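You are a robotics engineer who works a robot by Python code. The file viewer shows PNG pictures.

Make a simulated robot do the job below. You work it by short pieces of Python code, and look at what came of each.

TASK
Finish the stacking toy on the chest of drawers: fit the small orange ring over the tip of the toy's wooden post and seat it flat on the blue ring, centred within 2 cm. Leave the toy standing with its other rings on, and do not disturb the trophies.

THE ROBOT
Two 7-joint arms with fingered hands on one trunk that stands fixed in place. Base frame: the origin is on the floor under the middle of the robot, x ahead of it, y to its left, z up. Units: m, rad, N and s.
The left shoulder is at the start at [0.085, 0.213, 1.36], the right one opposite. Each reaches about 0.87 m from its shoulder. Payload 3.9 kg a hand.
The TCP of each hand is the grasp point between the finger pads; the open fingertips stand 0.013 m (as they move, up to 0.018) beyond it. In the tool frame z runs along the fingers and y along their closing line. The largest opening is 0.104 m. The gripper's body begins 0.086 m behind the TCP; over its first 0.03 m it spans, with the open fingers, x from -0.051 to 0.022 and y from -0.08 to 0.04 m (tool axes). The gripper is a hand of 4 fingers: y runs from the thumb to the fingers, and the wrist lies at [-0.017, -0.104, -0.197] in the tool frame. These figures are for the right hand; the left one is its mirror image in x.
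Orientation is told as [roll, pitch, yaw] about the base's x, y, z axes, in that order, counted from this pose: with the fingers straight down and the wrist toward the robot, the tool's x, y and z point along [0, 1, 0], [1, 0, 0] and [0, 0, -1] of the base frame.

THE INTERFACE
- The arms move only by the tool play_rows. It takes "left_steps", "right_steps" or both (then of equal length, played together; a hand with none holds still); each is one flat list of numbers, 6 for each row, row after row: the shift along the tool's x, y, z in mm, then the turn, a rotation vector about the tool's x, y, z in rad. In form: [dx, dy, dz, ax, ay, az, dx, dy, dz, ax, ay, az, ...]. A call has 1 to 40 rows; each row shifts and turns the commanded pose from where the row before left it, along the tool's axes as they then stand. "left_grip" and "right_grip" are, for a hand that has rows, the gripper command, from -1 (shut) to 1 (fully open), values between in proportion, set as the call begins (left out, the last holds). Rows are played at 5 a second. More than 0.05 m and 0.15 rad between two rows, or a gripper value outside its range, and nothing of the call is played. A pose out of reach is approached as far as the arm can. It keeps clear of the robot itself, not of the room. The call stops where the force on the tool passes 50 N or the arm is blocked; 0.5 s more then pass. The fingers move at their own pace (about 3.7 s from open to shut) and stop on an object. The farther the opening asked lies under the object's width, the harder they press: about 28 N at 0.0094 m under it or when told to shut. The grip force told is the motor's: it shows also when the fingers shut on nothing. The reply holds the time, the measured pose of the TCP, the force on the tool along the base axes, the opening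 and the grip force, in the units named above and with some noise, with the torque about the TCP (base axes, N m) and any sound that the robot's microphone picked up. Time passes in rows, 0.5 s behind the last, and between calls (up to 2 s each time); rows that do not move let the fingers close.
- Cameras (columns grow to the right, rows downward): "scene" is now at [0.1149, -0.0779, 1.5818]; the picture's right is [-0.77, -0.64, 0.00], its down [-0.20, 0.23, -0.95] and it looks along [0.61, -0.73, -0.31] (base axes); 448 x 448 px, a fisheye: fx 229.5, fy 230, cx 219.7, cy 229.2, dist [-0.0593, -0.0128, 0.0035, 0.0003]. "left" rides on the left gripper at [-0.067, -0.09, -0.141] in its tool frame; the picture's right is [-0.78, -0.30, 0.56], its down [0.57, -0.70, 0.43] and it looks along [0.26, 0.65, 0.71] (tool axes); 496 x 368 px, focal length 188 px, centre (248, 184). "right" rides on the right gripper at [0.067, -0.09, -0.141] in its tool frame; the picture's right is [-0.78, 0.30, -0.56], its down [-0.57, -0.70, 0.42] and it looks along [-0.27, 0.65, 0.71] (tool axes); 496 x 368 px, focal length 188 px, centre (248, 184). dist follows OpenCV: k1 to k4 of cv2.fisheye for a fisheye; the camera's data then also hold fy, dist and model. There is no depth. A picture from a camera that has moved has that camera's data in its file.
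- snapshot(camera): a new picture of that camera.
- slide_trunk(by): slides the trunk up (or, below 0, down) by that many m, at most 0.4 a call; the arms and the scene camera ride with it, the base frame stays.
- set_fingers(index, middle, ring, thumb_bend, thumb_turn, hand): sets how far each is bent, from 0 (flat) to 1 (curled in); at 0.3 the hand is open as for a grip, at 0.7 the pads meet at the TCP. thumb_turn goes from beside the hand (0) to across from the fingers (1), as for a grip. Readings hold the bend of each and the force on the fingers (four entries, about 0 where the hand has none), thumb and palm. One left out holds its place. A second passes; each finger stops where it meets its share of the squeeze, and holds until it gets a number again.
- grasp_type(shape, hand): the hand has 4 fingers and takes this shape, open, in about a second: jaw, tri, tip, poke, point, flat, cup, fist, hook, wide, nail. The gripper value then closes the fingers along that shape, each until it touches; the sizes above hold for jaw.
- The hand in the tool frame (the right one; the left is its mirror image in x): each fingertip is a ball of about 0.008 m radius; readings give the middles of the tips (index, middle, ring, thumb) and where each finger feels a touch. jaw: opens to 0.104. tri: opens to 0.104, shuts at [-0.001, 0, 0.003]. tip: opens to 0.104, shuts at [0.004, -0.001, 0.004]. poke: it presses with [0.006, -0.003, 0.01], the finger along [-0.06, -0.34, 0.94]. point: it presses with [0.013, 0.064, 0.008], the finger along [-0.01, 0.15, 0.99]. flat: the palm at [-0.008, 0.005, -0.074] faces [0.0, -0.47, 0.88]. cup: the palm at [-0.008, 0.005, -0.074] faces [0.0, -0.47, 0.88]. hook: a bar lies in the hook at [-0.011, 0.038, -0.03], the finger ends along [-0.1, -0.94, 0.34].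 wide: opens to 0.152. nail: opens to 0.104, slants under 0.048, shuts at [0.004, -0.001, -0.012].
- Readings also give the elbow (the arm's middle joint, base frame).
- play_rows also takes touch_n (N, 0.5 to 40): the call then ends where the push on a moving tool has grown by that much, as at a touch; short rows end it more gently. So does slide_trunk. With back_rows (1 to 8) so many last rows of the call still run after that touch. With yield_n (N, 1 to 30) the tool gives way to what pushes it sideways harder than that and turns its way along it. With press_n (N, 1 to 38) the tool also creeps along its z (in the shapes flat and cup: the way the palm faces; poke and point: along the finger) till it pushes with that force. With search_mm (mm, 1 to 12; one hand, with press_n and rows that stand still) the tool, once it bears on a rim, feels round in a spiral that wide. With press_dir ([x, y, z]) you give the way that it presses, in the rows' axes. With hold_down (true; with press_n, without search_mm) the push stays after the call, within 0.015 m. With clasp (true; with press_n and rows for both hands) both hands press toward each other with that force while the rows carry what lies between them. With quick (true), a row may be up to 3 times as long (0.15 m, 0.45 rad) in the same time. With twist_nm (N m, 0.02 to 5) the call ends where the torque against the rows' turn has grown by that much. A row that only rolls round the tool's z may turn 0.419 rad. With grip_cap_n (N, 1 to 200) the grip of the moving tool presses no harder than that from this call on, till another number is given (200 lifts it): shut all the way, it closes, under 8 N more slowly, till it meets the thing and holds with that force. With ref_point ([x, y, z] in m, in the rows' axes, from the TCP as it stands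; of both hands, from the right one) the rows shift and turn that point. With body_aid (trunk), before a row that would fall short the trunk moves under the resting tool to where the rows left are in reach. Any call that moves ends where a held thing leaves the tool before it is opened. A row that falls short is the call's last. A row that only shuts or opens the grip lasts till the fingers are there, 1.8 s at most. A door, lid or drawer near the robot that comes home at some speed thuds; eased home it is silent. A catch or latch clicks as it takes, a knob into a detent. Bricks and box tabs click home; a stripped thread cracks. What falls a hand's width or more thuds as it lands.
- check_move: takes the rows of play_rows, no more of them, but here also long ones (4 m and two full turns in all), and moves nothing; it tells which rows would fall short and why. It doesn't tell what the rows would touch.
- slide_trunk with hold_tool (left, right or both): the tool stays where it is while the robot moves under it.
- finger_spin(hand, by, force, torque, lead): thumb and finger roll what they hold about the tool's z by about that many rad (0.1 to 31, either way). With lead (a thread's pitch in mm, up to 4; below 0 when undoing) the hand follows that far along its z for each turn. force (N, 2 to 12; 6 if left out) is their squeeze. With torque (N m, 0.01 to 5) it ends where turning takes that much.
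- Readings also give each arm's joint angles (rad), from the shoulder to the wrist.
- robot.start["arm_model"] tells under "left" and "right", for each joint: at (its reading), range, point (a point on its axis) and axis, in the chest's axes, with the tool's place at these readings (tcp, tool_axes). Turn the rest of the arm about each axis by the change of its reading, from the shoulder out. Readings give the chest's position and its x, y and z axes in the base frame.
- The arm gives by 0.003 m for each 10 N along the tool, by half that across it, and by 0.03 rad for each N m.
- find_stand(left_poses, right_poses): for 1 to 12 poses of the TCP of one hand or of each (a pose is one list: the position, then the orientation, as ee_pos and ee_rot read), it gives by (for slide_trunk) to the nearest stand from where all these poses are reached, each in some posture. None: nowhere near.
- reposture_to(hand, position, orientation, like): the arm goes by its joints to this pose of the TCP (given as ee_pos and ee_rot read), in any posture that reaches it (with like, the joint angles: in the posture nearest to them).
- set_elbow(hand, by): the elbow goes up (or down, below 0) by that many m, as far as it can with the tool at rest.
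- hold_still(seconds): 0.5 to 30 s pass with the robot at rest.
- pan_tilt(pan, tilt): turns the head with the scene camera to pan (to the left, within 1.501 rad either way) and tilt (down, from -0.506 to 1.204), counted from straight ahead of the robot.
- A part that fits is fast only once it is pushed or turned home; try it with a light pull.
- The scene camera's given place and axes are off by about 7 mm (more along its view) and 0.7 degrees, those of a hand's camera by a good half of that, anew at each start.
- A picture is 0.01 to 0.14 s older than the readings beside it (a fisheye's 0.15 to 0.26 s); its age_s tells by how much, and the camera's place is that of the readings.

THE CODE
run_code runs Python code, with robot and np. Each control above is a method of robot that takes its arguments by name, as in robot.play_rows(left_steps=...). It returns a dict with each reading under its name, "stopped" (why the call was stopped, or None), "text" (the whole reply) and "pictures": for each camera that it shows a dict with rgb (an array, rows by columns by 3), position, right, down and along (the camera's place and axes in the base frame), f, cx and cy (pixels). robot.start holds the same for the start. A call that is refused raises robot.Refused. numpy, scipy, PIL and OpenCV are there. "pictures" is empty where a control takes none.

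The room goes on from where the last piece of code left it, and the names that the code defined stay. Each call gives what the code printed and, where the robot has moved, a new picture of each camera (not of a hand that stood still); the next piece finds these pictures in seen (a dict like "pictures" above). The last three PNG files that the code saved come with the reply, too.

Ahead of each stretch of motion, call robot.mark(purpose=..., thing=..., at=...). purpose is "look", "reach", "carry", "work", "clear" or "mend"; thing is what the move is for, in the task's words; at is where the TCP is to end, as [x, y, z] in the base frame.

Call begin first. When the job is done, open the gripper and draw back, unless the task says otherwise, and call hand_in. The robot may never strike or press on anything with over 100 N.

Request:
begin()

```text
The code runs in /workdir/runs/start0.
clock: 0.0
left_ee_pos: [0.3695, -0.0407, 1.5309]
left_ee_rot: [-0.002, -0.001, -0.001]
left_force: [0.0, -0.5, -0.9]
left_wrist_torque: [0.01, 0.0, 0.02]
left_grip_width: 0.1037
left_finger_force: 0.0
left_shape: jaw
left_bend: [0.3, 0.3, 0.3, 0.3, 0.98]
left_finger forces: [0.1, 0.0, 0.0, 0.0, 0.0, 0.0]
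left_fingertips: [[-0.0126, 0.0588, 0.0028], [0.0113, 0.0599, 0.0043], [0.035, 0.0605, 0.0006], [0.0003, -0.0596, 0.0009]]
left_joint angles: [2.309, 0.853, -1.056, 1.473, -1.41, 1.927, -1.951]
left_elbow: [0.2679, 0.2825, 1.5794]
right_ee_pos: [0.2019, -0.5709, 1.5592]
right_ee_rot: [-0.001, -0.001, 0.0]
right_force: [0.1, -0.5, 1.0]
right_wrist_torque: [0.01, 0.01, -0.01]
right_grip_width: 0.1038
right_finger_force: 0.0
right_shape: jaw
right_bend: [0.3, 0.3, 0.3, 0.3, 0.98]
right_finger forces: [0.0, 0.0, 0.0, 0.0, 0.0, 0.1]
right_fingertips: [[0.0109, 0.0589, 0.0034], [-0.0109, 0.0603, 0.004], [-0.0357, 0.0584, 0.0002], [0.0001, -0.0604, 0.0015]]
right_joint angles: [2.697, 0.686, 1.218, 1.47, 1.059, 1.984, 1.323]
right_elbow: [0.1779, -0.2673, 1.628]
trunk travel left (down, up): [-0.78, 0.16]
chest position: [-0.0003, -0.0001, 1.3263]
chest axes: [[1.0, -0.0002, -0.0001], [0.0002, 1.0, 0.0001], [0.0001, -0.0001, 1.0]]
head pan, tilt: [-0.876, 0.311]
at 0 s; pictures: scene, right, left
```

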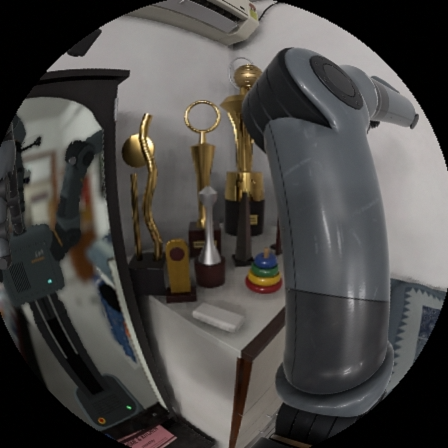

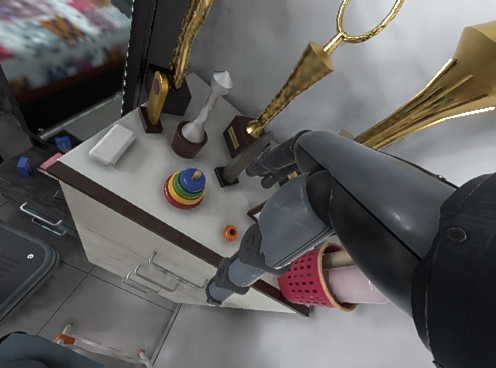

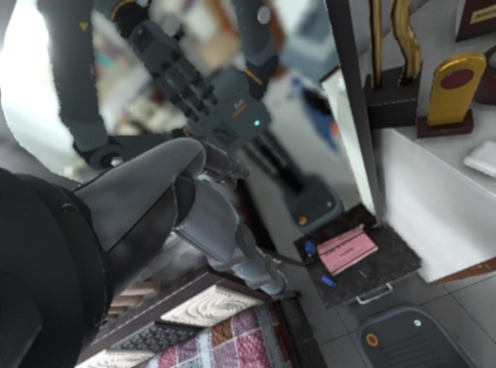

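```python
import cv2
from PIL import Image
S=robot.start
print(S.keys())
for k,p in S['pictures'].items():
    print(k,{a:(b if a!='rgb' else b.shape) for a,b in p.items()})
print(S['arm_model'])
def crop(p,box,s,name):
    im=Image.fromarray(np.asarray(p['rgb']).astype(np.uint8)).crop(box)
    im=im.resize((im.width*s,im.height*s),Image.BICUBIC); im.save(name)
crop(S['pictures']['right'],(130,110,330,290),5,'a.png')
crop(S['pictures']['scene'],(170,200,320,360),6,'b.png')
crop(S['pictures']['right'],(0,0,496,368),2,'c.png')
```

```text
dict_keys(['stopped', 'text', 'clock', 'left_ee_pos', 'left_ee_rot', 'left_force', 'left_wrist_torque', 'left_grip_width', 'left_finger_force', 'left_shape', 'left_bend', 'left_finger forces', 'left_fingertips', 'left_joint angles', 'left_elbow', 'right_ee_pos', 'right_ee_rot', 'right_force', 'right_wrist_torque', 'right_grip_width', 'right_finger_force', 'right_shape', 'right_bend', 'right_finger forces', 'right_fingertips', 'right_joint angles', 'right_elbow', 'trunk travel left (down, up)', 'chest position', 'chest axes', 'head pan, tilt', 'pictures', 'arm_model'])
scene {'position': array([ 0.1149, -0.0779,  1.5818]), 'right': array([-0.7681, -0.6403,  0.    ]), 'down': array([-0.1957,  0.2347, -0.9522]), 'along': array([ 0.6096, -0.7314, -0.3056]), 'f': 229.5, 'cx': 219.7, 'cy': 229.2, 'fy': 230.0, 'dist': array([-0.0593, -0.0128,  0.0035,  0.0003]), 'model': 'fisheye', 'age_s': 0.238, 'rgb': (448, 448, 3)}
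right {'position': array([ 0.1122, -0.5053,  1.7016]), 'right': array([ 0.2945, -0.7767,  0.5569]), 'down': array([-0.7016, -0.5714, -0.4257]), 'along': array([ 0.6489, -0.2653, -0.7132]), 'f': 188.5, 'cx': 248.0, 'cy': 184.0, 'age_s': 0.053, 'rgb': (368, 496, 3)}
left {'position': array([ 0.2781, -0.1089,  1.6714]), 'right': array([-0.2964, -0.7774, -0.5548]), 'down': array([-0.701 ,  0.5716, -0.4265]), 'along': array([ 0.6486,  0.2625, -0.7144]), 'f': 188.5, 'cx': 248.0, 'cy': 184.0, 'age_s': 0.039, 'rgb': (368, 496, 3)}
{'left': {'at': [2.30837, 0.85399, -1.05558, 1.47393, -1.41075, 1.92649, -1.9511], 'range': [[-1.15192, 2.96706], [-0.40143, 2.56563], [-2.56563, 2.56563], [0.03491, 2.51327], [-2.86234, 2.86234], [-2.00713, 2.00713], [-3.00197, 3.00197]], 'point': [[0.0698, 0.1537, 0.0001], [0.085, 0.2131, 0.0329], [0.1396, 0.242, 0.0938], [0.2672, 0.2826, 0.2485], [0.2933, 0.2003, 0.3215], [0.2634, -0.0241, 0.4007], [0.2966, -0.0242, 0.3568]], 'axis': [[0.0, -0.9554, -0.2954], [-0.6726, -0.2186, 0.7069], [-0.6292, -0.3337, -0.7019], [0.7772, -0.2616, -0.5723], [-0.0682, 0.8691, -0.4899], [0.7414, 0.3728, 0.558], [-0.602, 0.0021, 0.7985]], 'slides': [False, False, False, False, False, False, False], 'tcp': [0.3679, -0.0414, 0.2042], 'tool_axes': [[-0.0001, 1.0, -0.0027], [1.0, 0.0001, 0.0002], [0.0002, -0.0027, -1.0]]}, 'right': {'at': [2.69601, 0.68574, 1.21754, 1.46939, 1.05959, 1.98496, 1.32279], 'range': [[-1.15192, 2.96706], [-0.40143, 2.56563], [-2.56563, 2.56563], [0.03491, 2.51327], [-2.86234, 2.86234], [-2.00713, 2.00713], [-3.00197, 3.00197]], 'point': [[0.0698, -0.1534, 0.0001], [0.0787, -0.2113, 0.0374], [0.1133, -0.2211, 0.1164], [0.1803, -0.27, 0.3034], [0.1475, -0.3675, 0.3505], [0.0975, -0.5882, 0.4297], [0.1306, -0.5882, 0.3858]], 'axis': [[0.0, -0.9553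, 0.2956], [0.9024, -0.1274, -0.4116], [0.3992, -0.1122, 0.91], [0.7906, -0.4605, -0.4036], [-0.4215, -0.8874, 0.1868], [0.7742, -0.2449, 0.5837], [0.6019, -0.0006, -0.7986]], 'slides': [False, False, False, False, False, False, False], 'tcp': [0.202, -0.5715, 0.2331], 'tool_axes': [[-0.0001, 1.0, -0.0008], [1.0, 0.0001, 0.0001], [0.0001, -0.0008, -1.0]]}}
at 0 s; pictures: a.png, b.png, c.png
```

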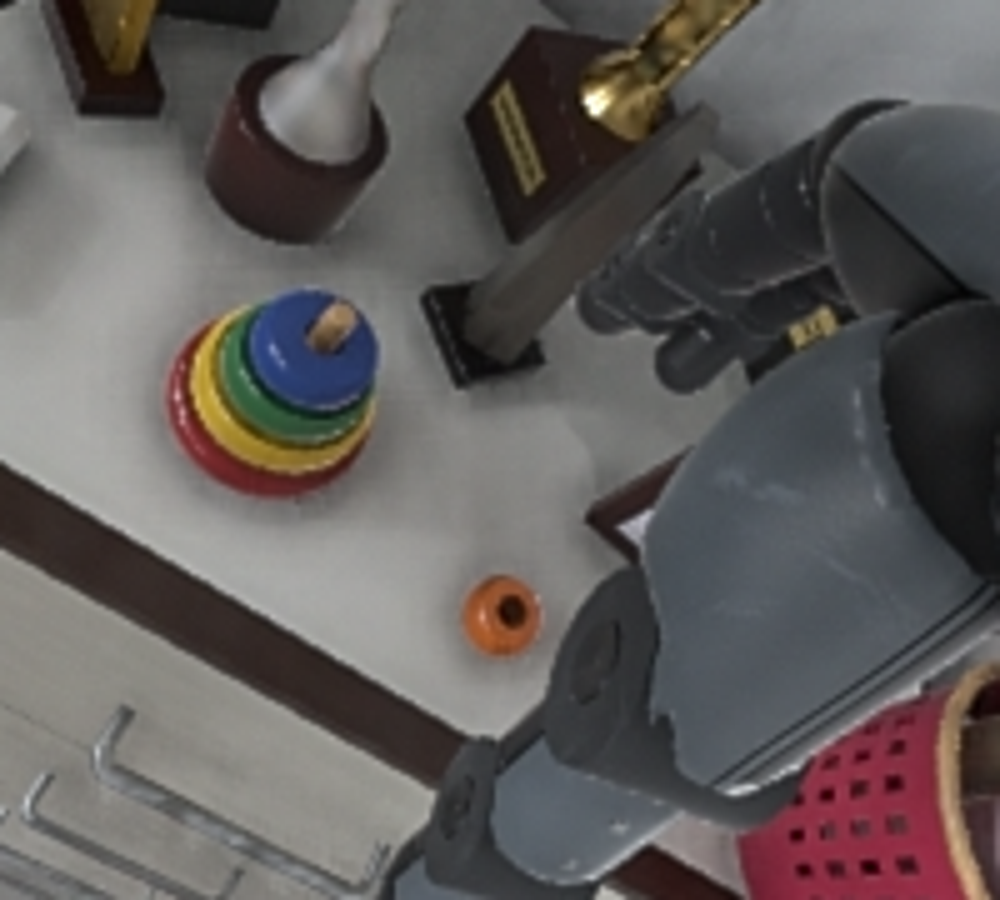

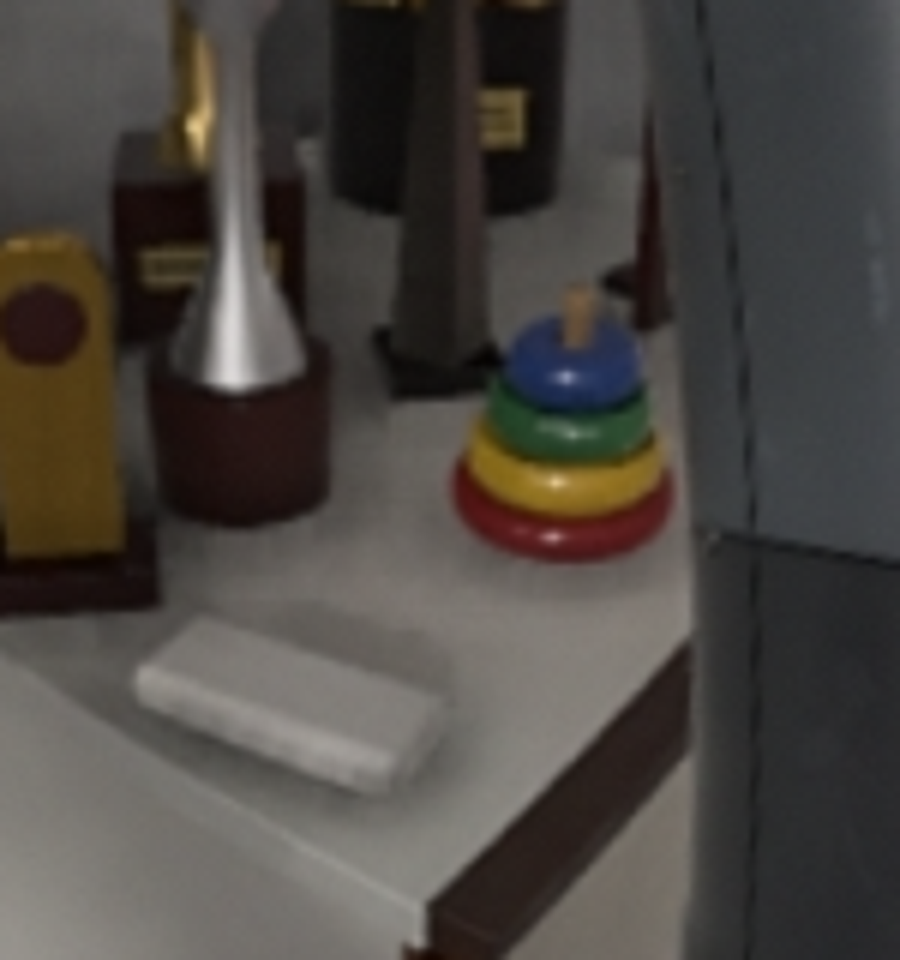

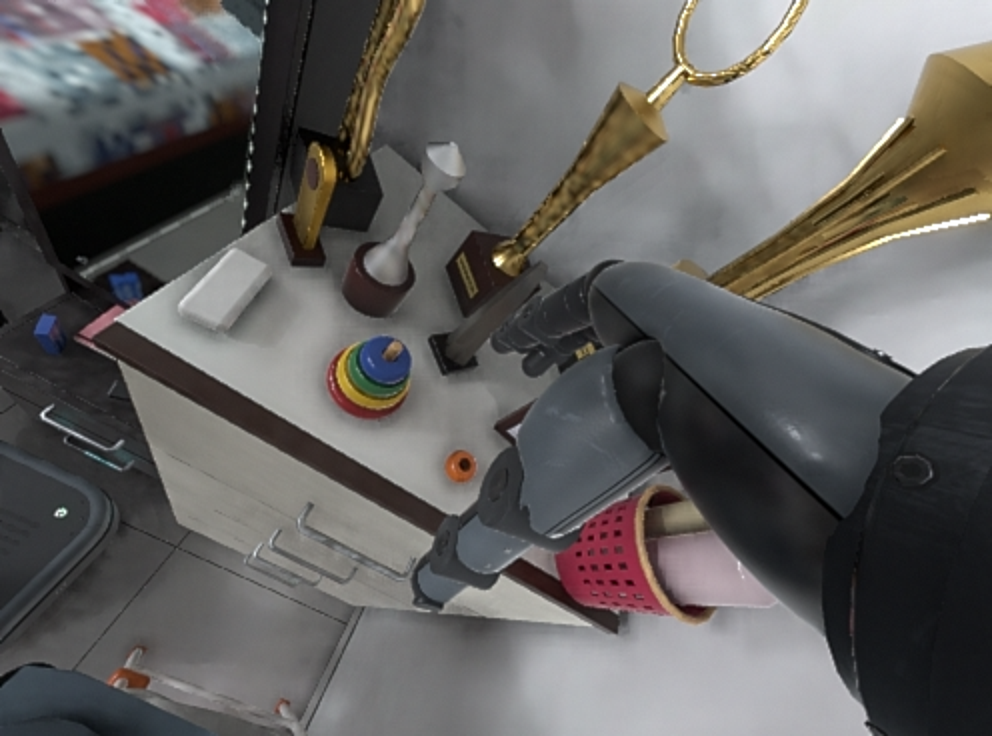

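```python
from scipy.spatial.transform import Rotation as Rot
np.set_printoptions(precision=4,suppress=True)
def ray(p,u,v):
    if p.get('model')=='fisheye':
        K=np.array([[p['f'],0,p['cx']],[0,p['fy'],p['cy']],[0,0,1.]])
        x,y=cv2.fisheye.undistortPoints(np.array([[[u,v]]],float),K,np.array(p['dist'],float))[0,0]
    else:
        x,y=(u-p['cx'])/p['f'],(v-p['cy'])/p['f']
    d=x*np.array(p['right'])+y*np.array(p['down'])+np.array(p['along'])
    return np.array(p['position']),d/np.linalg.norm(d)
def proj(p,X):
    X=np.atleast_2d(X)-p['position']
    c=np.stack([X@p['right'],X@p['down'],X@p['along']],1)
    if p.get('model')=='fisheye':
        r=np.hypot(c[:,0],c[:,1]); th=np.arctan2(r,c[:,2]); k=p['dist']
        td=th*(1+k[0]*th**2+k[1]*th**4+k[2]*th**6+k[3]*th**8)
        return np.stack([p['cx']+p['f']*td*c[:,0]/r,p['cy']+p['fy']*td*c[:,1]/r],1)
    return np.stack([p['cx']+p['f']*c[:,0]/c[:,2],p['cy']+p['f']*c[:,1]/c[:,2]],1)
def tri(rays):
    A=np.zeros((3,3));b=np.zeros(3)
    for o,d in rays:
        M=np.eye(3)-np.outer(d,d);A+=M;b+=M@o
    X=np.linalg.solve(A,b)
    return X,[float(np.linalg.norm(np.cross(X-o,d))) for o,d in rays]
def onz(r,z):
    o,d=r; return o+d*(z-o[2])/d[2]
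R0=S['pictures']['right'];S0=S['pictures']['scene'];L0=S['pictures']['left']
a=lambda x,y:(130+x/5-.5,110+y/5-.5)
b=lambda x,y:(170+x/6-.5,200+y/6-.5)
c=lambda x,y:(x/2-.5,y/2-.5)
print('post tip',tri([ray(R0,*a(342,314)),ray(S0,*b(582,292))]))
print('post base',tri([ray(R0,*a(325,340)),ray(S0,*b(577,342))]))
print('corner',tri([ray(R0,*c(116,321)),ray(S0,*b(428,905))]))
print('red centre',tri([ray(R0,*a(270,402)),ray(S0,*b(563,495))]))
print('silver top',tri([ray(R0,*c(447,158)),ray(S0,208.5,189)]))
print('ring troph',tri([ray(R0,*c(684,72)),ray(S0,202.5,132)]))
print('obelisk corner',tri([ray(R0,*a(457,388)),ray(S0,*b(500,392))]),tri([ray(R0,*a(420,298)),ray(S0,*b(390,398))]))
crop(S0,(0,0,448,448),2,'a.png')
crop(L0,(0,0,496,368),2,'b.png')
```

```text
post tip (array([ 0.3418, -0.5146,  1.3841]), [0.003238609205742063, 0.0032386092057421433])
post base (array([ 0.3424, -0.5156,  1.3622]), [0.002834351935699337, 0.002834351935699392])
corner (array([ 0.2595, -0.3034,  1.2833]), [0.0033445747044210314, 0.0033445747044209646])
red centre (array([ 0.3418, -0.5134,  1.2942]), [0.003599790243769431, 0.00359979024376941])
silver top (array([ 0.458 , -0.4509,  1.5126]), [0.000296786042187754, 0.00029678604218749417])
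ring troph (array([ 0.5988, -0.5778,  1.6644]), [0.0005148735134067614, 0.0005148735134072163])
obelisk corner (array([ 0.4188, -0.5899,  1.2866]), [0.0015851233186826407, 0.0015851233186826785]) (array([ 0.4527, -0.5465,  1.2901]), [0.0015631536555411418, 0.0015631536555411412])
at 0 s; pictures: a.png, b.png
```

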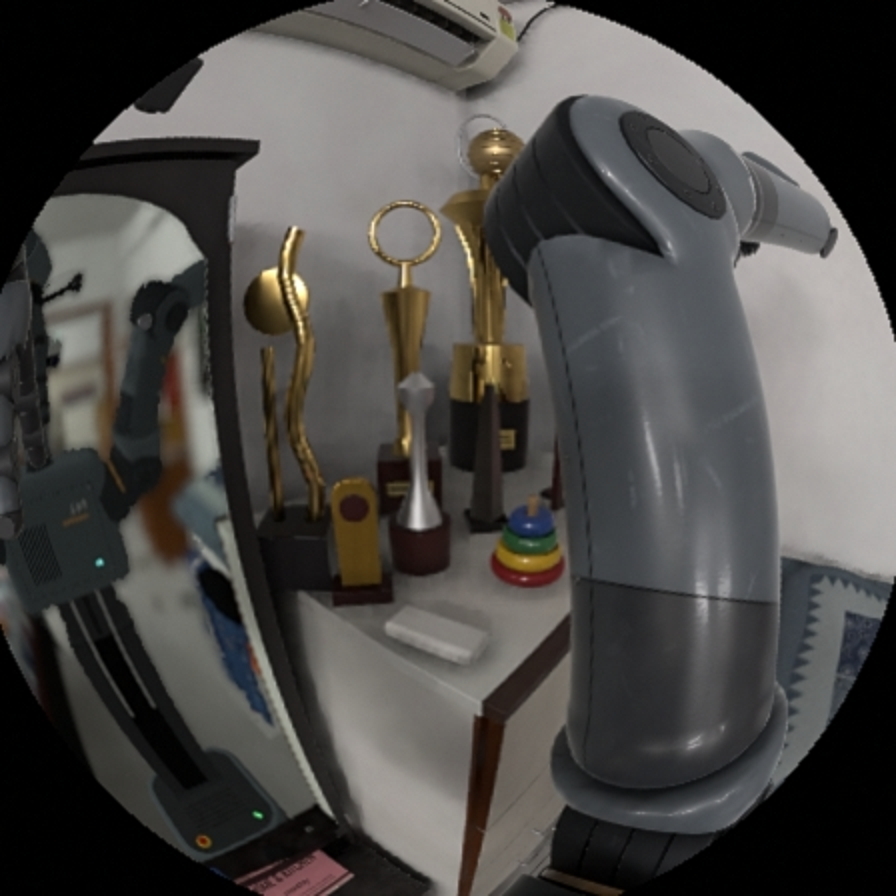

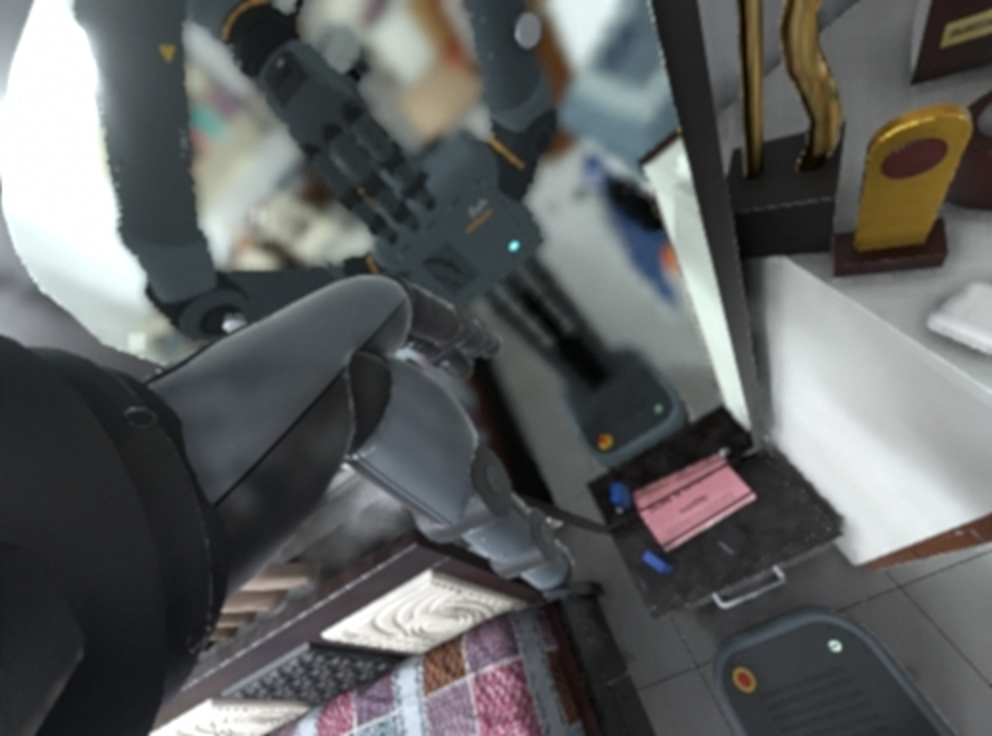

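```python
zt=1.28
print('ring centre',onz(ray(R0,*a(502,616)),zt+.014),'hole',onz(ray(R0,*a(512,610)),zt+.028))
o,d=ray(R0,*a(502,616));X=onz((o,d),zt+.014);print('dia',80/5/188.5*((X-o)@R0['along']))
print('edge',[onz(ray(R0,*c(*q)),zt) for q in [(116,321),(440,513),(618,620)]])
print('frame corner',onz(ray(R0,*a(588,518)),zt),tri([ray(R0,*a(588,518)),ray(S0,*b(645,328))]))
print('obelisk top',tri([ray(R0,*a(708,112)),ray(S0,*c(492,385))]))
print('basket',[onz(ray(R0,*c(*q)),zt) for q in [(556,560),(565,590),(580,603)]])
def ortho(p,z,x0,x1,y0,y1,res,name):
    xs=np.arange(x1,x0,-res);ys=np.arange(y1,y0,-res)
    Y,Xx=np.meshgrid(ys,xs)
    uv=proj(p,np.stack([Xx.ravel(),Y.ravel(),np.full(Y.size,z)],1)).reshape(*Y.shape,2).astype(np.float32)
    im=cv2.remap(np.asarray(p['rgb']).astype(np.uint8),uv[...,0],uv[...,1],cv2.INTER_CUBIC)
    for x in np.arange(np.ceil(x0*10)/10,x1,.1):
        r=int((x1-x)/res);cv2.line(im,(0,r),(im.shape[1],r),(0,255,255),1);cv2.putText(im,'x%.1f'%x,(2,r-2),0,.5,(0,255,255))
    for y in np.arange(np.ceil(y0*10)/10,y1,.1):
        r=int((y1-y)/res);cv2.line(im,(r,0),(r,im.shape[0]),(0,255,255),1);cv2.putText(im,'y%.1f'%y,(r+2,12),0,.5,(0,255,255))
    Image.fromarray(im).save(name)
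ortho(R0,zt,0.1,0.8,-1.2,-0.2,0.001,'a.png')
def avg(cam,n=6):
    ps=[robot.snapshot(camera=cam)['pictures'][cam] for i in range(n)]
    p=dict(ps[-1]);p['rgb']=np.mean([q['rgb'] for q in ps],0)
    for k in ['position','right','down','along']: p[k]=np.mean([q[k] for q in ps],0)
    return p
R0a=avg('right');S0a=avg('scene')
crop(R0a,(210,213,250,253),20,'b.png')
crop(R0a,(158,160,213,215),16,'c.png')
```

```text
ring centre [ 0.3165 -0.6626  1.294 ] hole [ 0.3149 -0.6608  1.308 ]
dia 0.03946885508108133
edge [array([ 0.2642, -0.3009,  1.28  ]), array([ 0.2599, -0.6661,  1.28  ]), array([ 0.2546, -0.9667,  1.28  ])]
frame corner [ 0.403 -0.694  1.28 ] (array([ 0.3904, -0.6874,  1.2941]), [0.002392001460593536, 0.002392001460593423])
obelisk top (array([ 0.4501, -0.5843,  1.4949]), [0.0034964792395878346, 0.0034964792395876933])
basket [array([ 0.2823, -0.8441,  1.28  ]), array([ 0.2543, -0.8673,  1.28  ]), array([ 0.2494, -0.8954,  1.28  ])]
at 0 s; pictures: a.png, b.png, c.png
```

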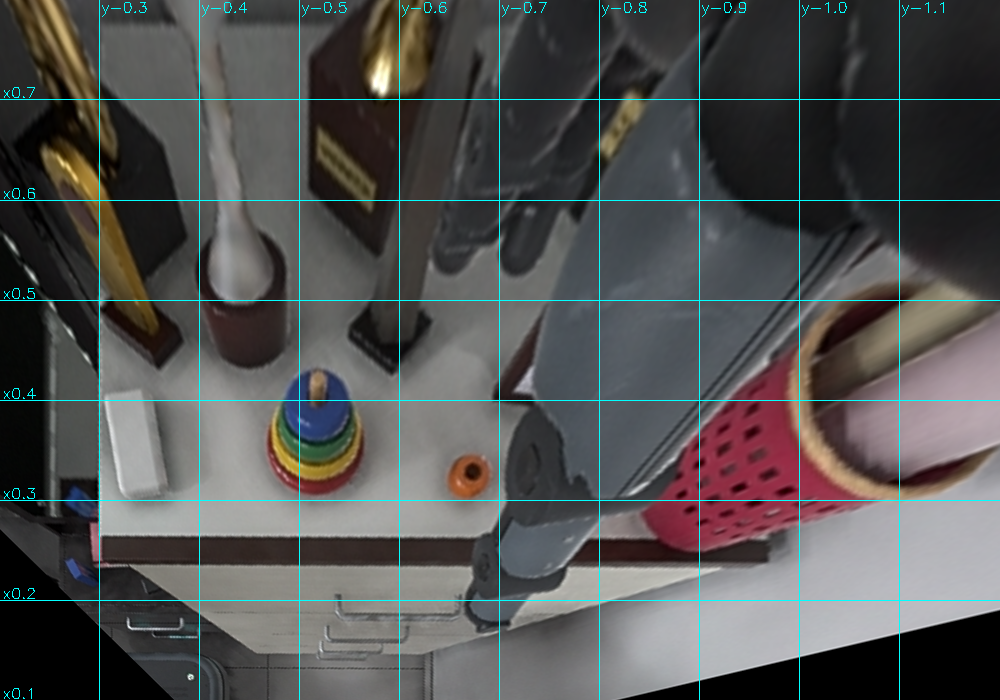

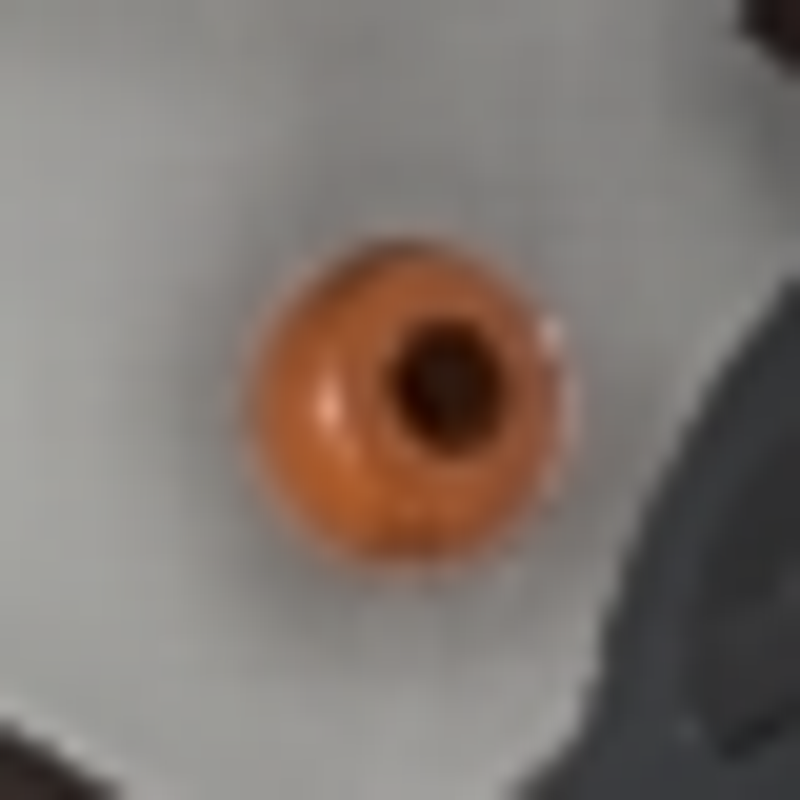

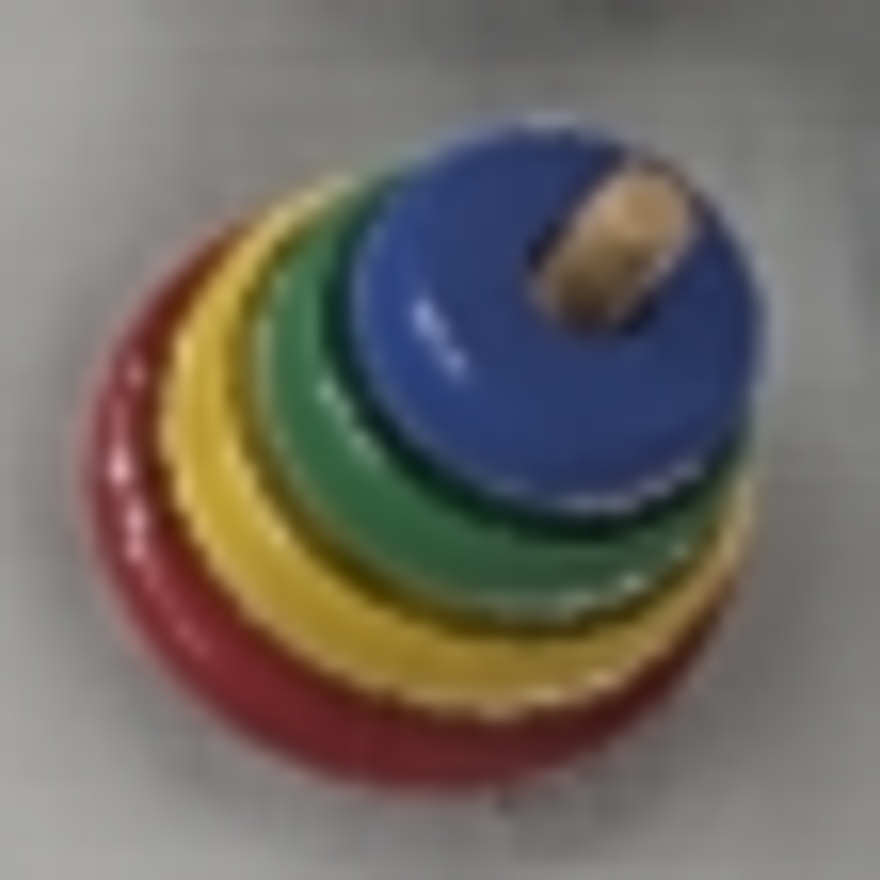

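```python
B0=np.array([[0,1,0],[1,0,0],[0,0,-1.]]).T
def Rof(rpy): return Rot.from_euler('xyz',rpy).as_matrix()@B0
def rpyof(R): return Rot.from_matrix(R@B0.T).as_euler('xyz')
def rows_from(poses,p0,Ra):
    out=[]
    for p,Rb in poses:
        out+=list(Ra.T@(np.array(p)-p0)*1000)+list(Rot.from_matrix(Ra.T@Rb).as_rotvec())
        p0,Ra=np.array(p),Rb
    return [float(x) for x in out]
p0=np.array(S['right_ee_pos']);Ra=Rof(S['right_ee_rot'])
for yaw in [0,-.25,-.5,-.8]:
    Rg=Rof([0,0,yaw])
    ps=[([.30,-.655,1.40],Rg),([.316,-.662,1.298],Rg),([.316,-.655,1.43],Rg),([.342,-.515,1.43],Rg),([.342,-.515,1.375],Rg),([.32,-.515,1.48],Rg)]
    r=robot.check_move(right_steps=rows_from(ps,p0,Ra))
    print(yaw,r['text'])
print(r.keys())
crop(S0a,(240,238,290,298),16,'a.png')
```

```text
0 every row is in reach
right fingertips at the last pose, as now bent (base frame): [[0.379, -0.504, 1.477], [0.38, -0.527, 1.476], [0.379, -0.551, 1.48], [0.26, -0.516, 1.48]]
-0.25 every row is in reach
right fingertips at the last pose, as now bent (base frame): [[0.38, -0.519, 1.477], [0.376, -0.541, 1.476], [0.369, -0.564, 1.48], [0.262, -0.501, 1.48]]
-0.5 right hand would fall short: row 4 (row 4: the arm would meet the robot's body; short by 0.018 m and 0.0 rad; another posture of the arm reaches the last pose; with body_aid the robot looks for a place from which the rows are in reach)
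right fingertips at the last pose, as now bent (base frame): [[0.378, -0.534, 1.477], [0.367, -0.554, 1.476], [0.355, -0.575, 1.48], [0.267, -0.487, 1.48]]
-0.8 every row is in reach
right fingertips at the last pose, as now bent (base frame): [[0.37, -0.55, 1.477], [0.354, -0.567, 1.476], [0.336, -0.583, 1.481], [0.278, -0.473, 1.48]]
dict_keys(['stopped', 'text', 'every row is in reach', 'right fingertips at the last pose, as now bent (base frame)', 'pictures'])
at 0 s; pictures: scene, a.png
```

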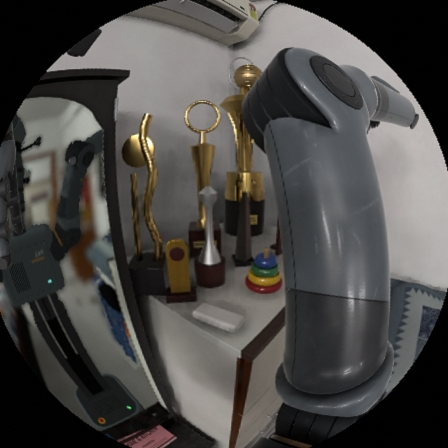

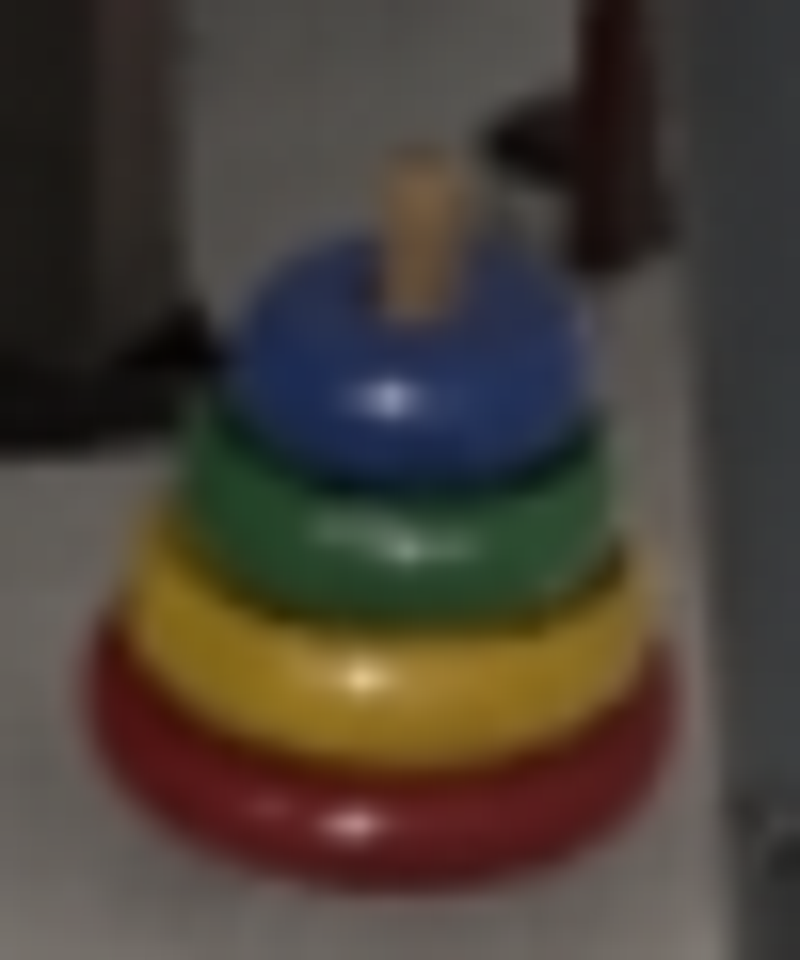

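```python
AM=S['arm_model']['right']
def fk(q,chest=np.array([0,0,1.3263])):
    T=np.eye(4);pts=[]
    for i in range(7):
        pt=np.array(AM['point'][i]);ax=np.array(AM['axis'][i]);ax/=np.linalg.norm(ax)
        pts.append((T@np.r_[pt,1])[:3]+chest)
        Rm=Rot.from_rotvec(ax*(q[i]-AM['at'][i])).as_matrix();M=np.eye(4);M[:3,:3]=Rm;M[:3,3]=pt-Rm@pt;T=T@M
    return (T@np.r_[AM['tcp'],1])[:3]+chest,T[:3,:3]@np.array(AM['tool_axes']).T,np.array(pts)
from scipy.optimize import least_squares
rg=np.array(AM['range'])
def ik(p,Rg,q0,chest):
    def f(q):
        a_,b_,_=fk(q,chest)
        return np.r_[(a_-p)*10,Rot.from_matrix(b_@Rg.T).as_rotvec()*3,(q-q0)*.03]
    return least_squares(f,np.clip(q0,rg[:,0]+1e-4,rg[:,1]-1e-4),bounds=(rg[:,0],rg[:,1])).x
def segd(a0,a1,b0,b1):
    t=np.linspace(0,1,50)[:,None];A=a0+t*(a1-a0);B=b0+t*(b1-b0)
    return np.linalg.norm(A[:,None]-B[None],axis=2).min()
for dz in [0,.14]:
  for yaw in [0,-.25,-.5]:
    ch=np.array([0,0,1.3263+dz]);q=np.array(AM['at']);pp=p0;yy=0
    for tgt in [[.316,-.662,1.298],[.342,-.515,1.41]]:
        tgt=np.array(tgt)
        for s in np.linspace(.1,1,10): q=ik(pp+(tgt-pp)*s,Rof([0,0,yy+(yaw-yy)*s]),q,ch)
        pp=tgt;yy=yaw
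        t,_,pts=fk(q,ch);cam=S0['position']+[0,0,dz]
        print(dz,yaw,q.round(2),'elbow',pts[3].round(3),'err',np.linalg.norm(t-tgt).round(4),'los',round(min(segd(cam,tgt,pts[1],pts[3]),segd(cam,tgt,pts[3],pts[5])),3))
```

```text
0 0 [2.38 0.86 1.8  1.72 1.34 1.44 1.1 ] elbow [ 0.247 -0.335  1.567] err 0.0 los 0.006
0 0 [2.53 0.33 1.65 2.04 1.23 1.58 1.3 ] elbow [ 0.248 -0.179  1.599] err 0.0 los 0.022
0 -0.25 [2.33 0.76 1.78 1.84 1.46 1.35 1.25] elbow [ 0.267 -0.311  1.563] err 0.0 los 0.013
0 -0.25 [2.47 0.23 1.61 2.12 1.3  1.5  1.49] elbow [ 0.264 -0.155  1.581] err 0.0 los 0.045
0 -0.5 [2.27 0.65 1.78 1.95 1.57 1.26 1.43] elbow [ 0.29  -0.286  1.552] err 0.0 los 0.033
0 -0.5 [2.4  0.14 1.56 2.19 1.34 1.43 1.7 ] elbow [ 0.28  -0.132  1.559] err 0.0 los 0.068
0.14 0 [2.3  1.03 2.07 1.82 1.45 1.18 0.87] elbow [ 0.243 -0.379  1.678] err 0.0 los 0.029
0.14 0 [2.58 0.44 1.92 2.29 1.38 1.23 1.04] elbow [ 0.241 -0.207  1.745] err 0.0 los 0.013
0.14 -0.25 [2.28 0.93 2.08 1.94 1.63 1.07 0.97] elbow [ 0.26  -0.357  1.681] err 0.0 los 0.018
0.14 -0.25 [2.55 0.33 1.94 2.38 1.51 1.13 1.21] elbow [ 0.25  -0.178  1.737] err 0.0 los 0.004
0.14 -0.5 [2.24 0.82 2.11 2.03 1.8  0.98 1.11] elbow [ 0.282 -0.332  1.677] err 0.0 los 0.003
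0.14 -0.5 [2.53 0.22 1.96 2.45 1.6  1.01 1.42] elbow [ 0.258 -0.147  1.724] err 0.0 los 0.023
at 0 s; pictures: none, as the robot has not moved
```

```python
def ike(p,Rg,q0,chest,ey):
    def f(q):
        a_,b_,pts=fk(q,chest)
        return np.r_[(a_-p)*30,Rot.from_matrix(b_@Rg.T).as_rotvec()*10,(pts[3][1]-ey)*1,(q-q0)*.001]
    return least_squares(f,np.clip(q0,rg[:,0]+1e-4,rg[:,1]-1e-4),bounds=(rg[:,0],rg[:,1])).x
for dz in [0,.14]:
  for yaw in [.25,0,-.25]:
    ch=np.array([0,0,1.3263+dz]);q=np.array(AM['at'])
    tgt=np.array([.342,-.515,1.41])
    for ey in [-.2,-.3,-.4,-.47]:
        q=ike(tgt,Rof([0,0,yaw]),q,ch,ey)
        t,_,pts=fk(q,ch);cam=S0['position']+[0,0,dz]
        print(dz,yaw,q.round(2),'elbow',pts[3].round(3),'err',np.linalg.norm(t-tgt).round(4),'los',round(min(segd(cam,tgt,pts[1],pts[3]),segd(cam,tgt,pts[3],pts[5])),3))
```

```text
0 0.25 [2.54 0.42 1.67 1.94 1.18 1.7  1.12] elbow [ 0.244 -0.205  1.603] err 0.0 los 0.01
0 0.25 [2.2  0.4  1.5  1.95 1.4  2.01 1.03] elbow [ 0.316 -0.219  1.536] err 0.0001 los 0.061
0 0.25 [2.2  0.4  1.5  1.95 1.4  2.01 1.03] elbow [ 0.316 -0.219  1.536] err 0.0002 los 0.061
0 0.25 [2.2  0.4  1.5  1.95 1.4  2.01 1.03] elbow [ 0.316 -0.219  1.536] err 0.0003 los 0.061
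0 0 [2.16 0.32 1.46 2.04 1.47 1.92 1.23] elbow [ 0.324 -0.2    1.524] err 0.0 los 0.076
0 0 [2.06 0.34 1.41 2.04 1.53 2.01 1.23] elbow [ 0.339 -0.211  1.501] err 0.0001 los 0.08
0 0 [2.06 0.34 1.41 2.04 1.53 2.01 1.23] elbow [ 0.339 -0.211  1.502] err 0.0002 los 0.08
0 0 [2.06 0.34 1.41 2.04 1.53 2.01 1.23] elbow [ 0.339 -0.211  1.502] err 0.0003 los 0.08
0 -0.25 [1.97 0.27 1.34 2.12 1.6  1.96 1.44] elbow [ 0.353 -0.2    1.474] err 0.0 los 0.074
0 -0.25 [1.92 0.29 1.32 2.12 1.64 2.01 1.44] elbow [ 0.358 -0.208  1.462] err 0.0001 los 0.071
0 -0.25 [1.92 0.29 1.32 2.12 1.64 2.01 1.44] elbow [ 0.358 -0.208  1.462] err 0.0002 los 0.071
0 -0.25 [1.92 0.29 1.32 2.12 1.64 2.01 1.44] elbow [ 0.358 -0.208  1.462] err 0.0003 los 0.071
0.14 0.25 [2.17 0.39 1.81 2.2  1.51 1.72 0.82] elbow [ 0.326 -0.218  1.662] err 0.0 los 0.035
0.14 0.25 [2.97 0.73 1.96 2.14 0.94 1.01 1.06] elbow [ 0.128 -0.276  1.783] err 0.0 los 0.089
0.14 0.25 [2.97 0.73 1.96 2.14 0.94 1.01 1.06] elbow [ 0.128 -0.276  1.783] err 0.0002 los 0.09
0.14 0.25 [2.97 0.73 1.96 2.14 0.94 1.01 1.06] elbow [ 0.128 -0.277  1.783] err 0.0002 los 0.09
0.14 0 [1.97 0.26 1.73 2.3  1.72 1.8  1.03] elbow [ 0.357 -0.2    1.604] err 0.0 los 0.069
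0.14 0 [1.75 0.25 1.64 2.3  1.86 2.01 1.07] elbow [ 0.376 -0.215  1.54 ] err 0.0001 los 0.071
0.14 0 [1.75 0.25 1.64 2.29 1.85 2.01 1.07] elbow [ 0.376 -0.215  1.54 ] err 0.0002 los 0.071
0.14 0 [1.75 0.25 1.64 2.29 1.85 2.01 1.07] elbow [ 0.376 -0.215  1.54 ] err 0.0003 los 0.071
0.14 -0.25 [1.65 0.16 1.59 2.38 1.98 1.96 1.33] elbow [ 0.38  -0.2    1.505] err 0.0 los 0.057
0.14 -0.25 [1.59 0.17 1.57 2.37 2.01 2.01 1.35] elbow [ 0.381 -0.206  1.49 ] err 0.0001 los 0.053
0.14 -0.25 [1.59 0.17 1.57 2.37 2.01 2.01 1.35] elbow [ 0.381 -0.206  1.49 ] err 0.0002 los 0.053
0.14 -0.25 [1.59 0.17 1.57 2.37 2.01 2.01 1.35] elbow [ 0.381 -0.206  1.49 ] err 0.0003 los 0.053
at 0 s; pictures: none, as the robot has not moved
```

```python
crop(R0a,(235,185,285,235),16,'a.png')
crop(S0a,(260,200,300,260),16,'b.png')
def plane(p,u1,u2):
    o,d1=ray(p,*u1);_,d2=ray(p,*u2);n=np.cross(d1,d2);n/=np.linalg.norm(n);return n,n@o
n1,c1=plane(R0,a(586,516),a(690,447));n2,c2=plane(S0,b(636,325),b(645,110))
for z in [1.28,1.32,1.36,1.40]:
    print(np.linalg.solve(np.array([n1,n2,[0,0,1]]),[c1,c2,z]))
print([onz(ray(R0,*a(*q)),1.28) for q in [(586,520),(635,565)]])
```

```text
[ 0.3925 -0.6861  1.28  ]
[ 0.3937 -0.6849  1.32  ]
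[ 0.3949 -0.6838  1.36  ]
[ 0.3961 -0.6826  1.4   ]
[array([ 0.4011, -0.6933,  1.28  ]), array([ 0.3945, -0.7322,  1.28  ])]
at 0 s; pictures: a.png, b.png
```

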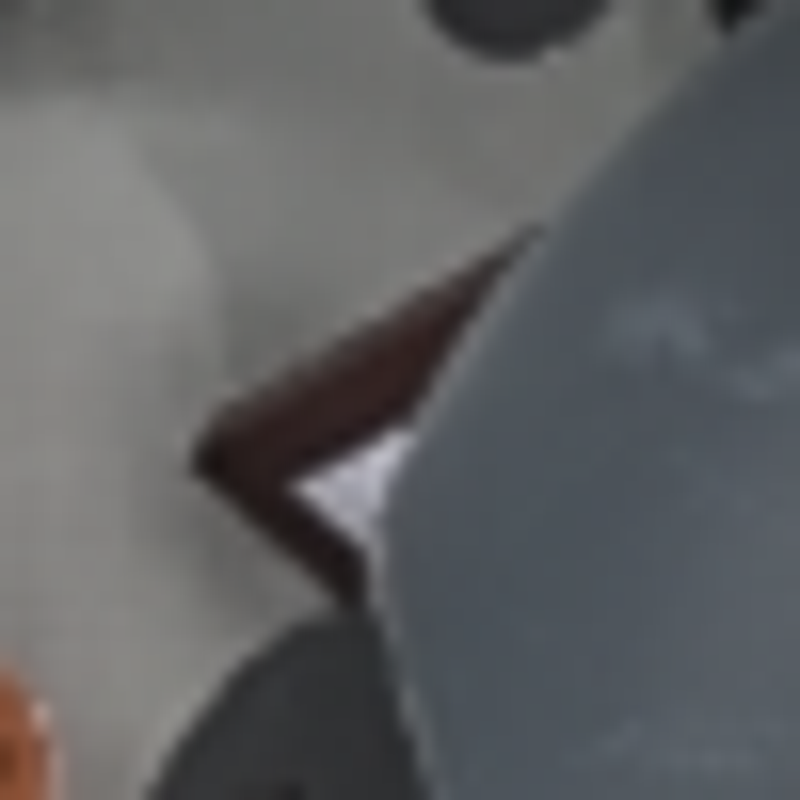

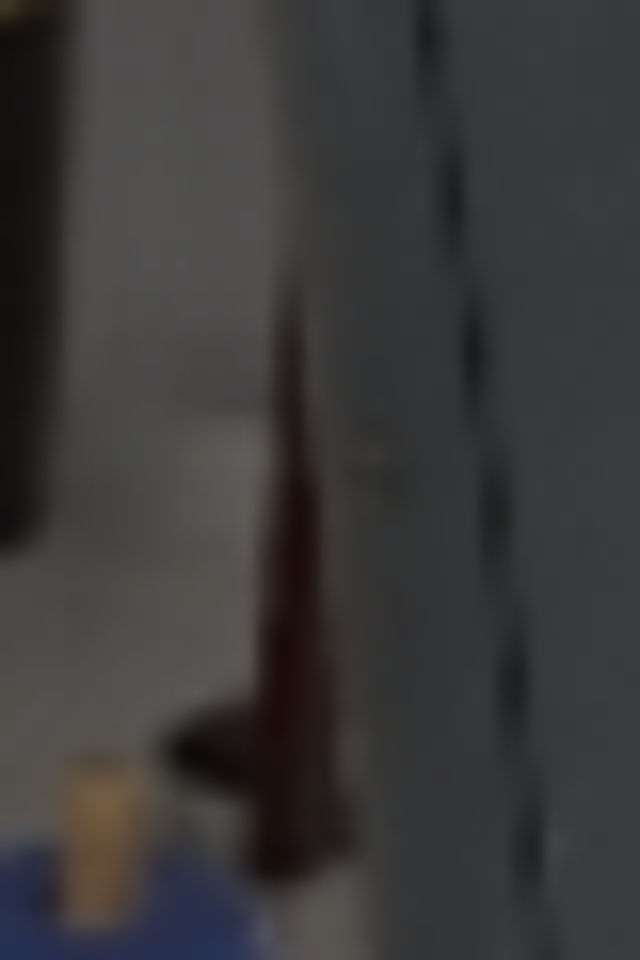

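```python
def path(pts,Ra,Rb,n):
    # Bezier through control points, eased
    pts=np.array(pts,float);out=[]
    rv=Rot.from_matrix(Ra.T@Rb).as_rotvec()
    for i in range(1,n+1):
        s=i/n;s=.5-.5*np.cos(np.pi*s)
        P=pts.copy()
        while len(P)>1:P=P[:-1]*(1-s)+P[1:]*s
        out.append((P[0],Ra@Rot.from_rotvec(rv*s).as_matrix()))
    return out
def show(r):
    print('\n'.join(l for l in r['text'].split('\n') if not l.startswith('left_')))
YAW=-0.1;Rg=Rof([0,0,YAW])
W1=np.array([.288,-.648,1.385])
rows=rows_from(path([p0,[.26,-.63,1.49],W1],Ra,Rg,12),p0,Ra)
print(robot.check_move(right_steps=rows)['text'])
robot.mark(purpose='reach',thing='small orange ring',at=[.316,-.662,1.298])
r=robot.grasp_type(shape='tri',hand='right');print(r['right_fingertips'])
r=robot.play_rows(right_steps=rows,right_grip=0.35);show(r)
R1=avg('right',8);S1=avg('scene',6)
crop(R1,(100,60,320,300),4,'a.png')
```

```text
every row is in reach
right fingertips at the last pose, as now bent (base frame): [[0.348, -0.643, 1.382], [0.347, -0.666, 1.381], [0.343, -0.689, 1.385], [0.228, -0.643, 1.384]]
[[0.0109, 0.0589, 0.0034], [-0.0109, 0.0603, 0.004], [-0.0297, -0.0066, -0.0508], [0.0001, -0.0604, 0.0015]]
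clock: 3.7
right_ee_pos: [0.2888, -0.6492, 1.3846]
right_ee_rot: [0.007, 0.001, -0.095]
right_force: [-0.3, -0.5, -0.4]
right_wrist_torque: [0.04, 0.02, 0.0]
right_grip_width: 0.0702
right_finger_force: 0.0
right_shape: tri
right_bend: [0.43, 0.43, 0.95, 0.43, 0.99]
right_finger forces: [0.1, 0.1, 0.0, 0.0, 0.0, 0.0]
right_fingertips: [[0.0104, 0.0424, 0.0038], [-0.0108, 0.043, 0.0038], [-0.0301, -0.0073, -0.055], [-0.0007, -0.0441, 0.0024]]
right_joint angles: [2.445, 0.775, 1.593, 1.698, 1.29, 1.58, 1.251]
right_elbow: [0.2415, -0.3074, 1.5854]
right joints allow a turn about the tool's z of: [1.745, -1.222]
trunk travel left (down, up): [-0.78, 0.16]
chest position: [-0.0003, -0.0002, 1.3266]
chest axes: [[1.0, 0.0, -0.0002], [0.0, 1.0, 0.0002], [0.0002, -0.0002, 1.0]]
head pan, tilt: [-0.876, 0.311]
at 4 s; pictures: scene, right, a.png
```

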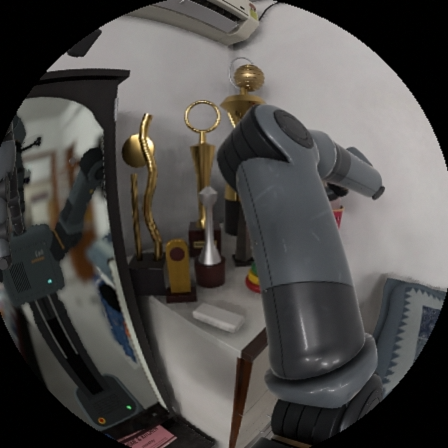

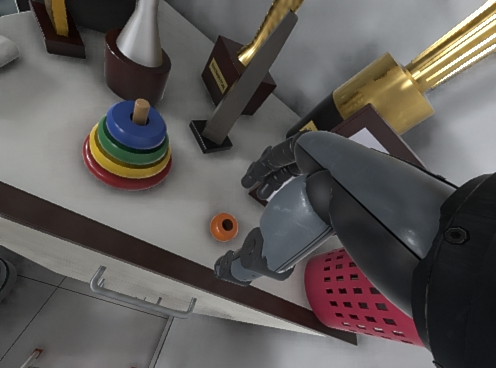

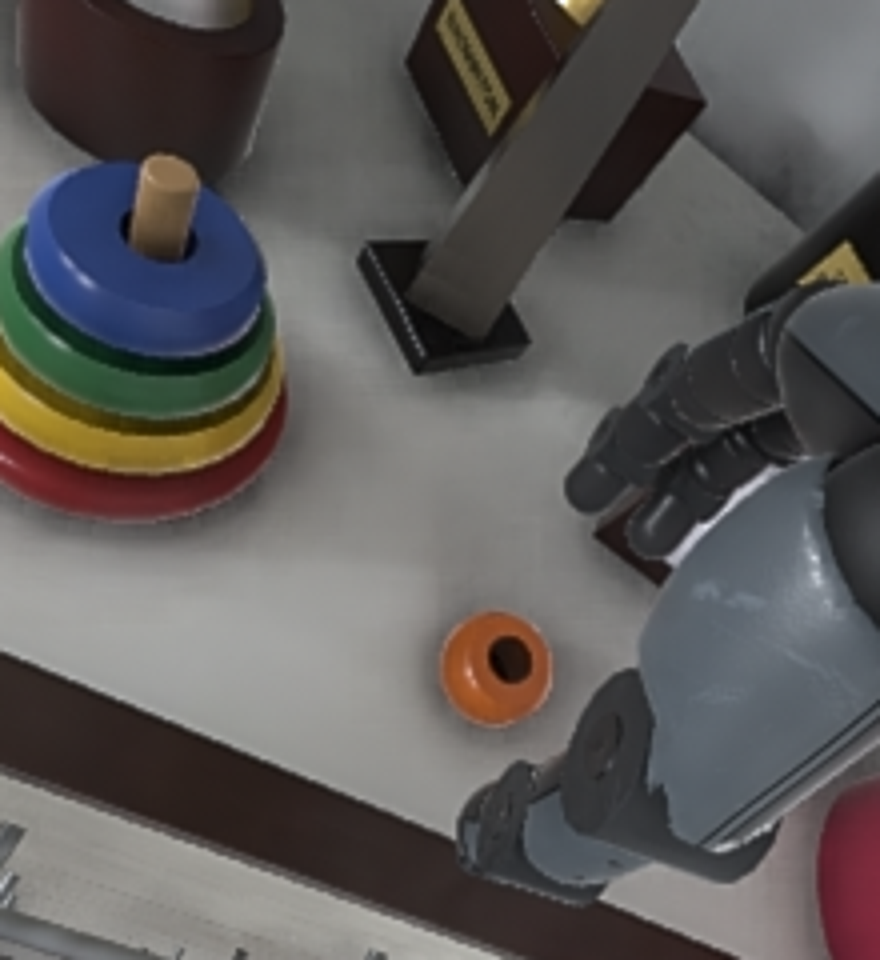

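```python
crop(R1,(204,207,244,247),20,'a.png')
crop(R1,(100,90,175,160),12,'b.png')
crop(R1,(180,110,280,210),9,'c.png')
print({k:v for k,v in R1.items() if k!='rgb'})
print({k:v for k,v in R0a.items() if k!='rgb'})
print(robot.snapshot(camera='right').keys())
```

```text
{'position': array([ 0.2041, -0.575 ,  1.5257]), 'right': array([ 0.2218, -0.8035,  0.5524]), 'down': array([-0.7531, -0.5011, -0.4263]), 'along': array([ 0.6194, -0.3215, -0.7163]), 'f': 188.5, 'cx': 248.0, 'cy': 184.0, 'age_s': 0.044}
{'position': array([ 0.1122, -0.5053,  1.7016]), 'right': array([ 0.2945, -0.7767,  0.5569]), 'down': array([-0.7016, -0.5714, -0.4257]), 'along': array([ 0.6489, -0.2653, -0.7132]), 'f': 188.5, 'cx': 248.0, 'cy': 184.0, 'age_s': 0.053}
dict_keys(['stopped', 'text', 'taken', 'pictures'])
at 4 s; pictures: a.png, b.png, c.png
```

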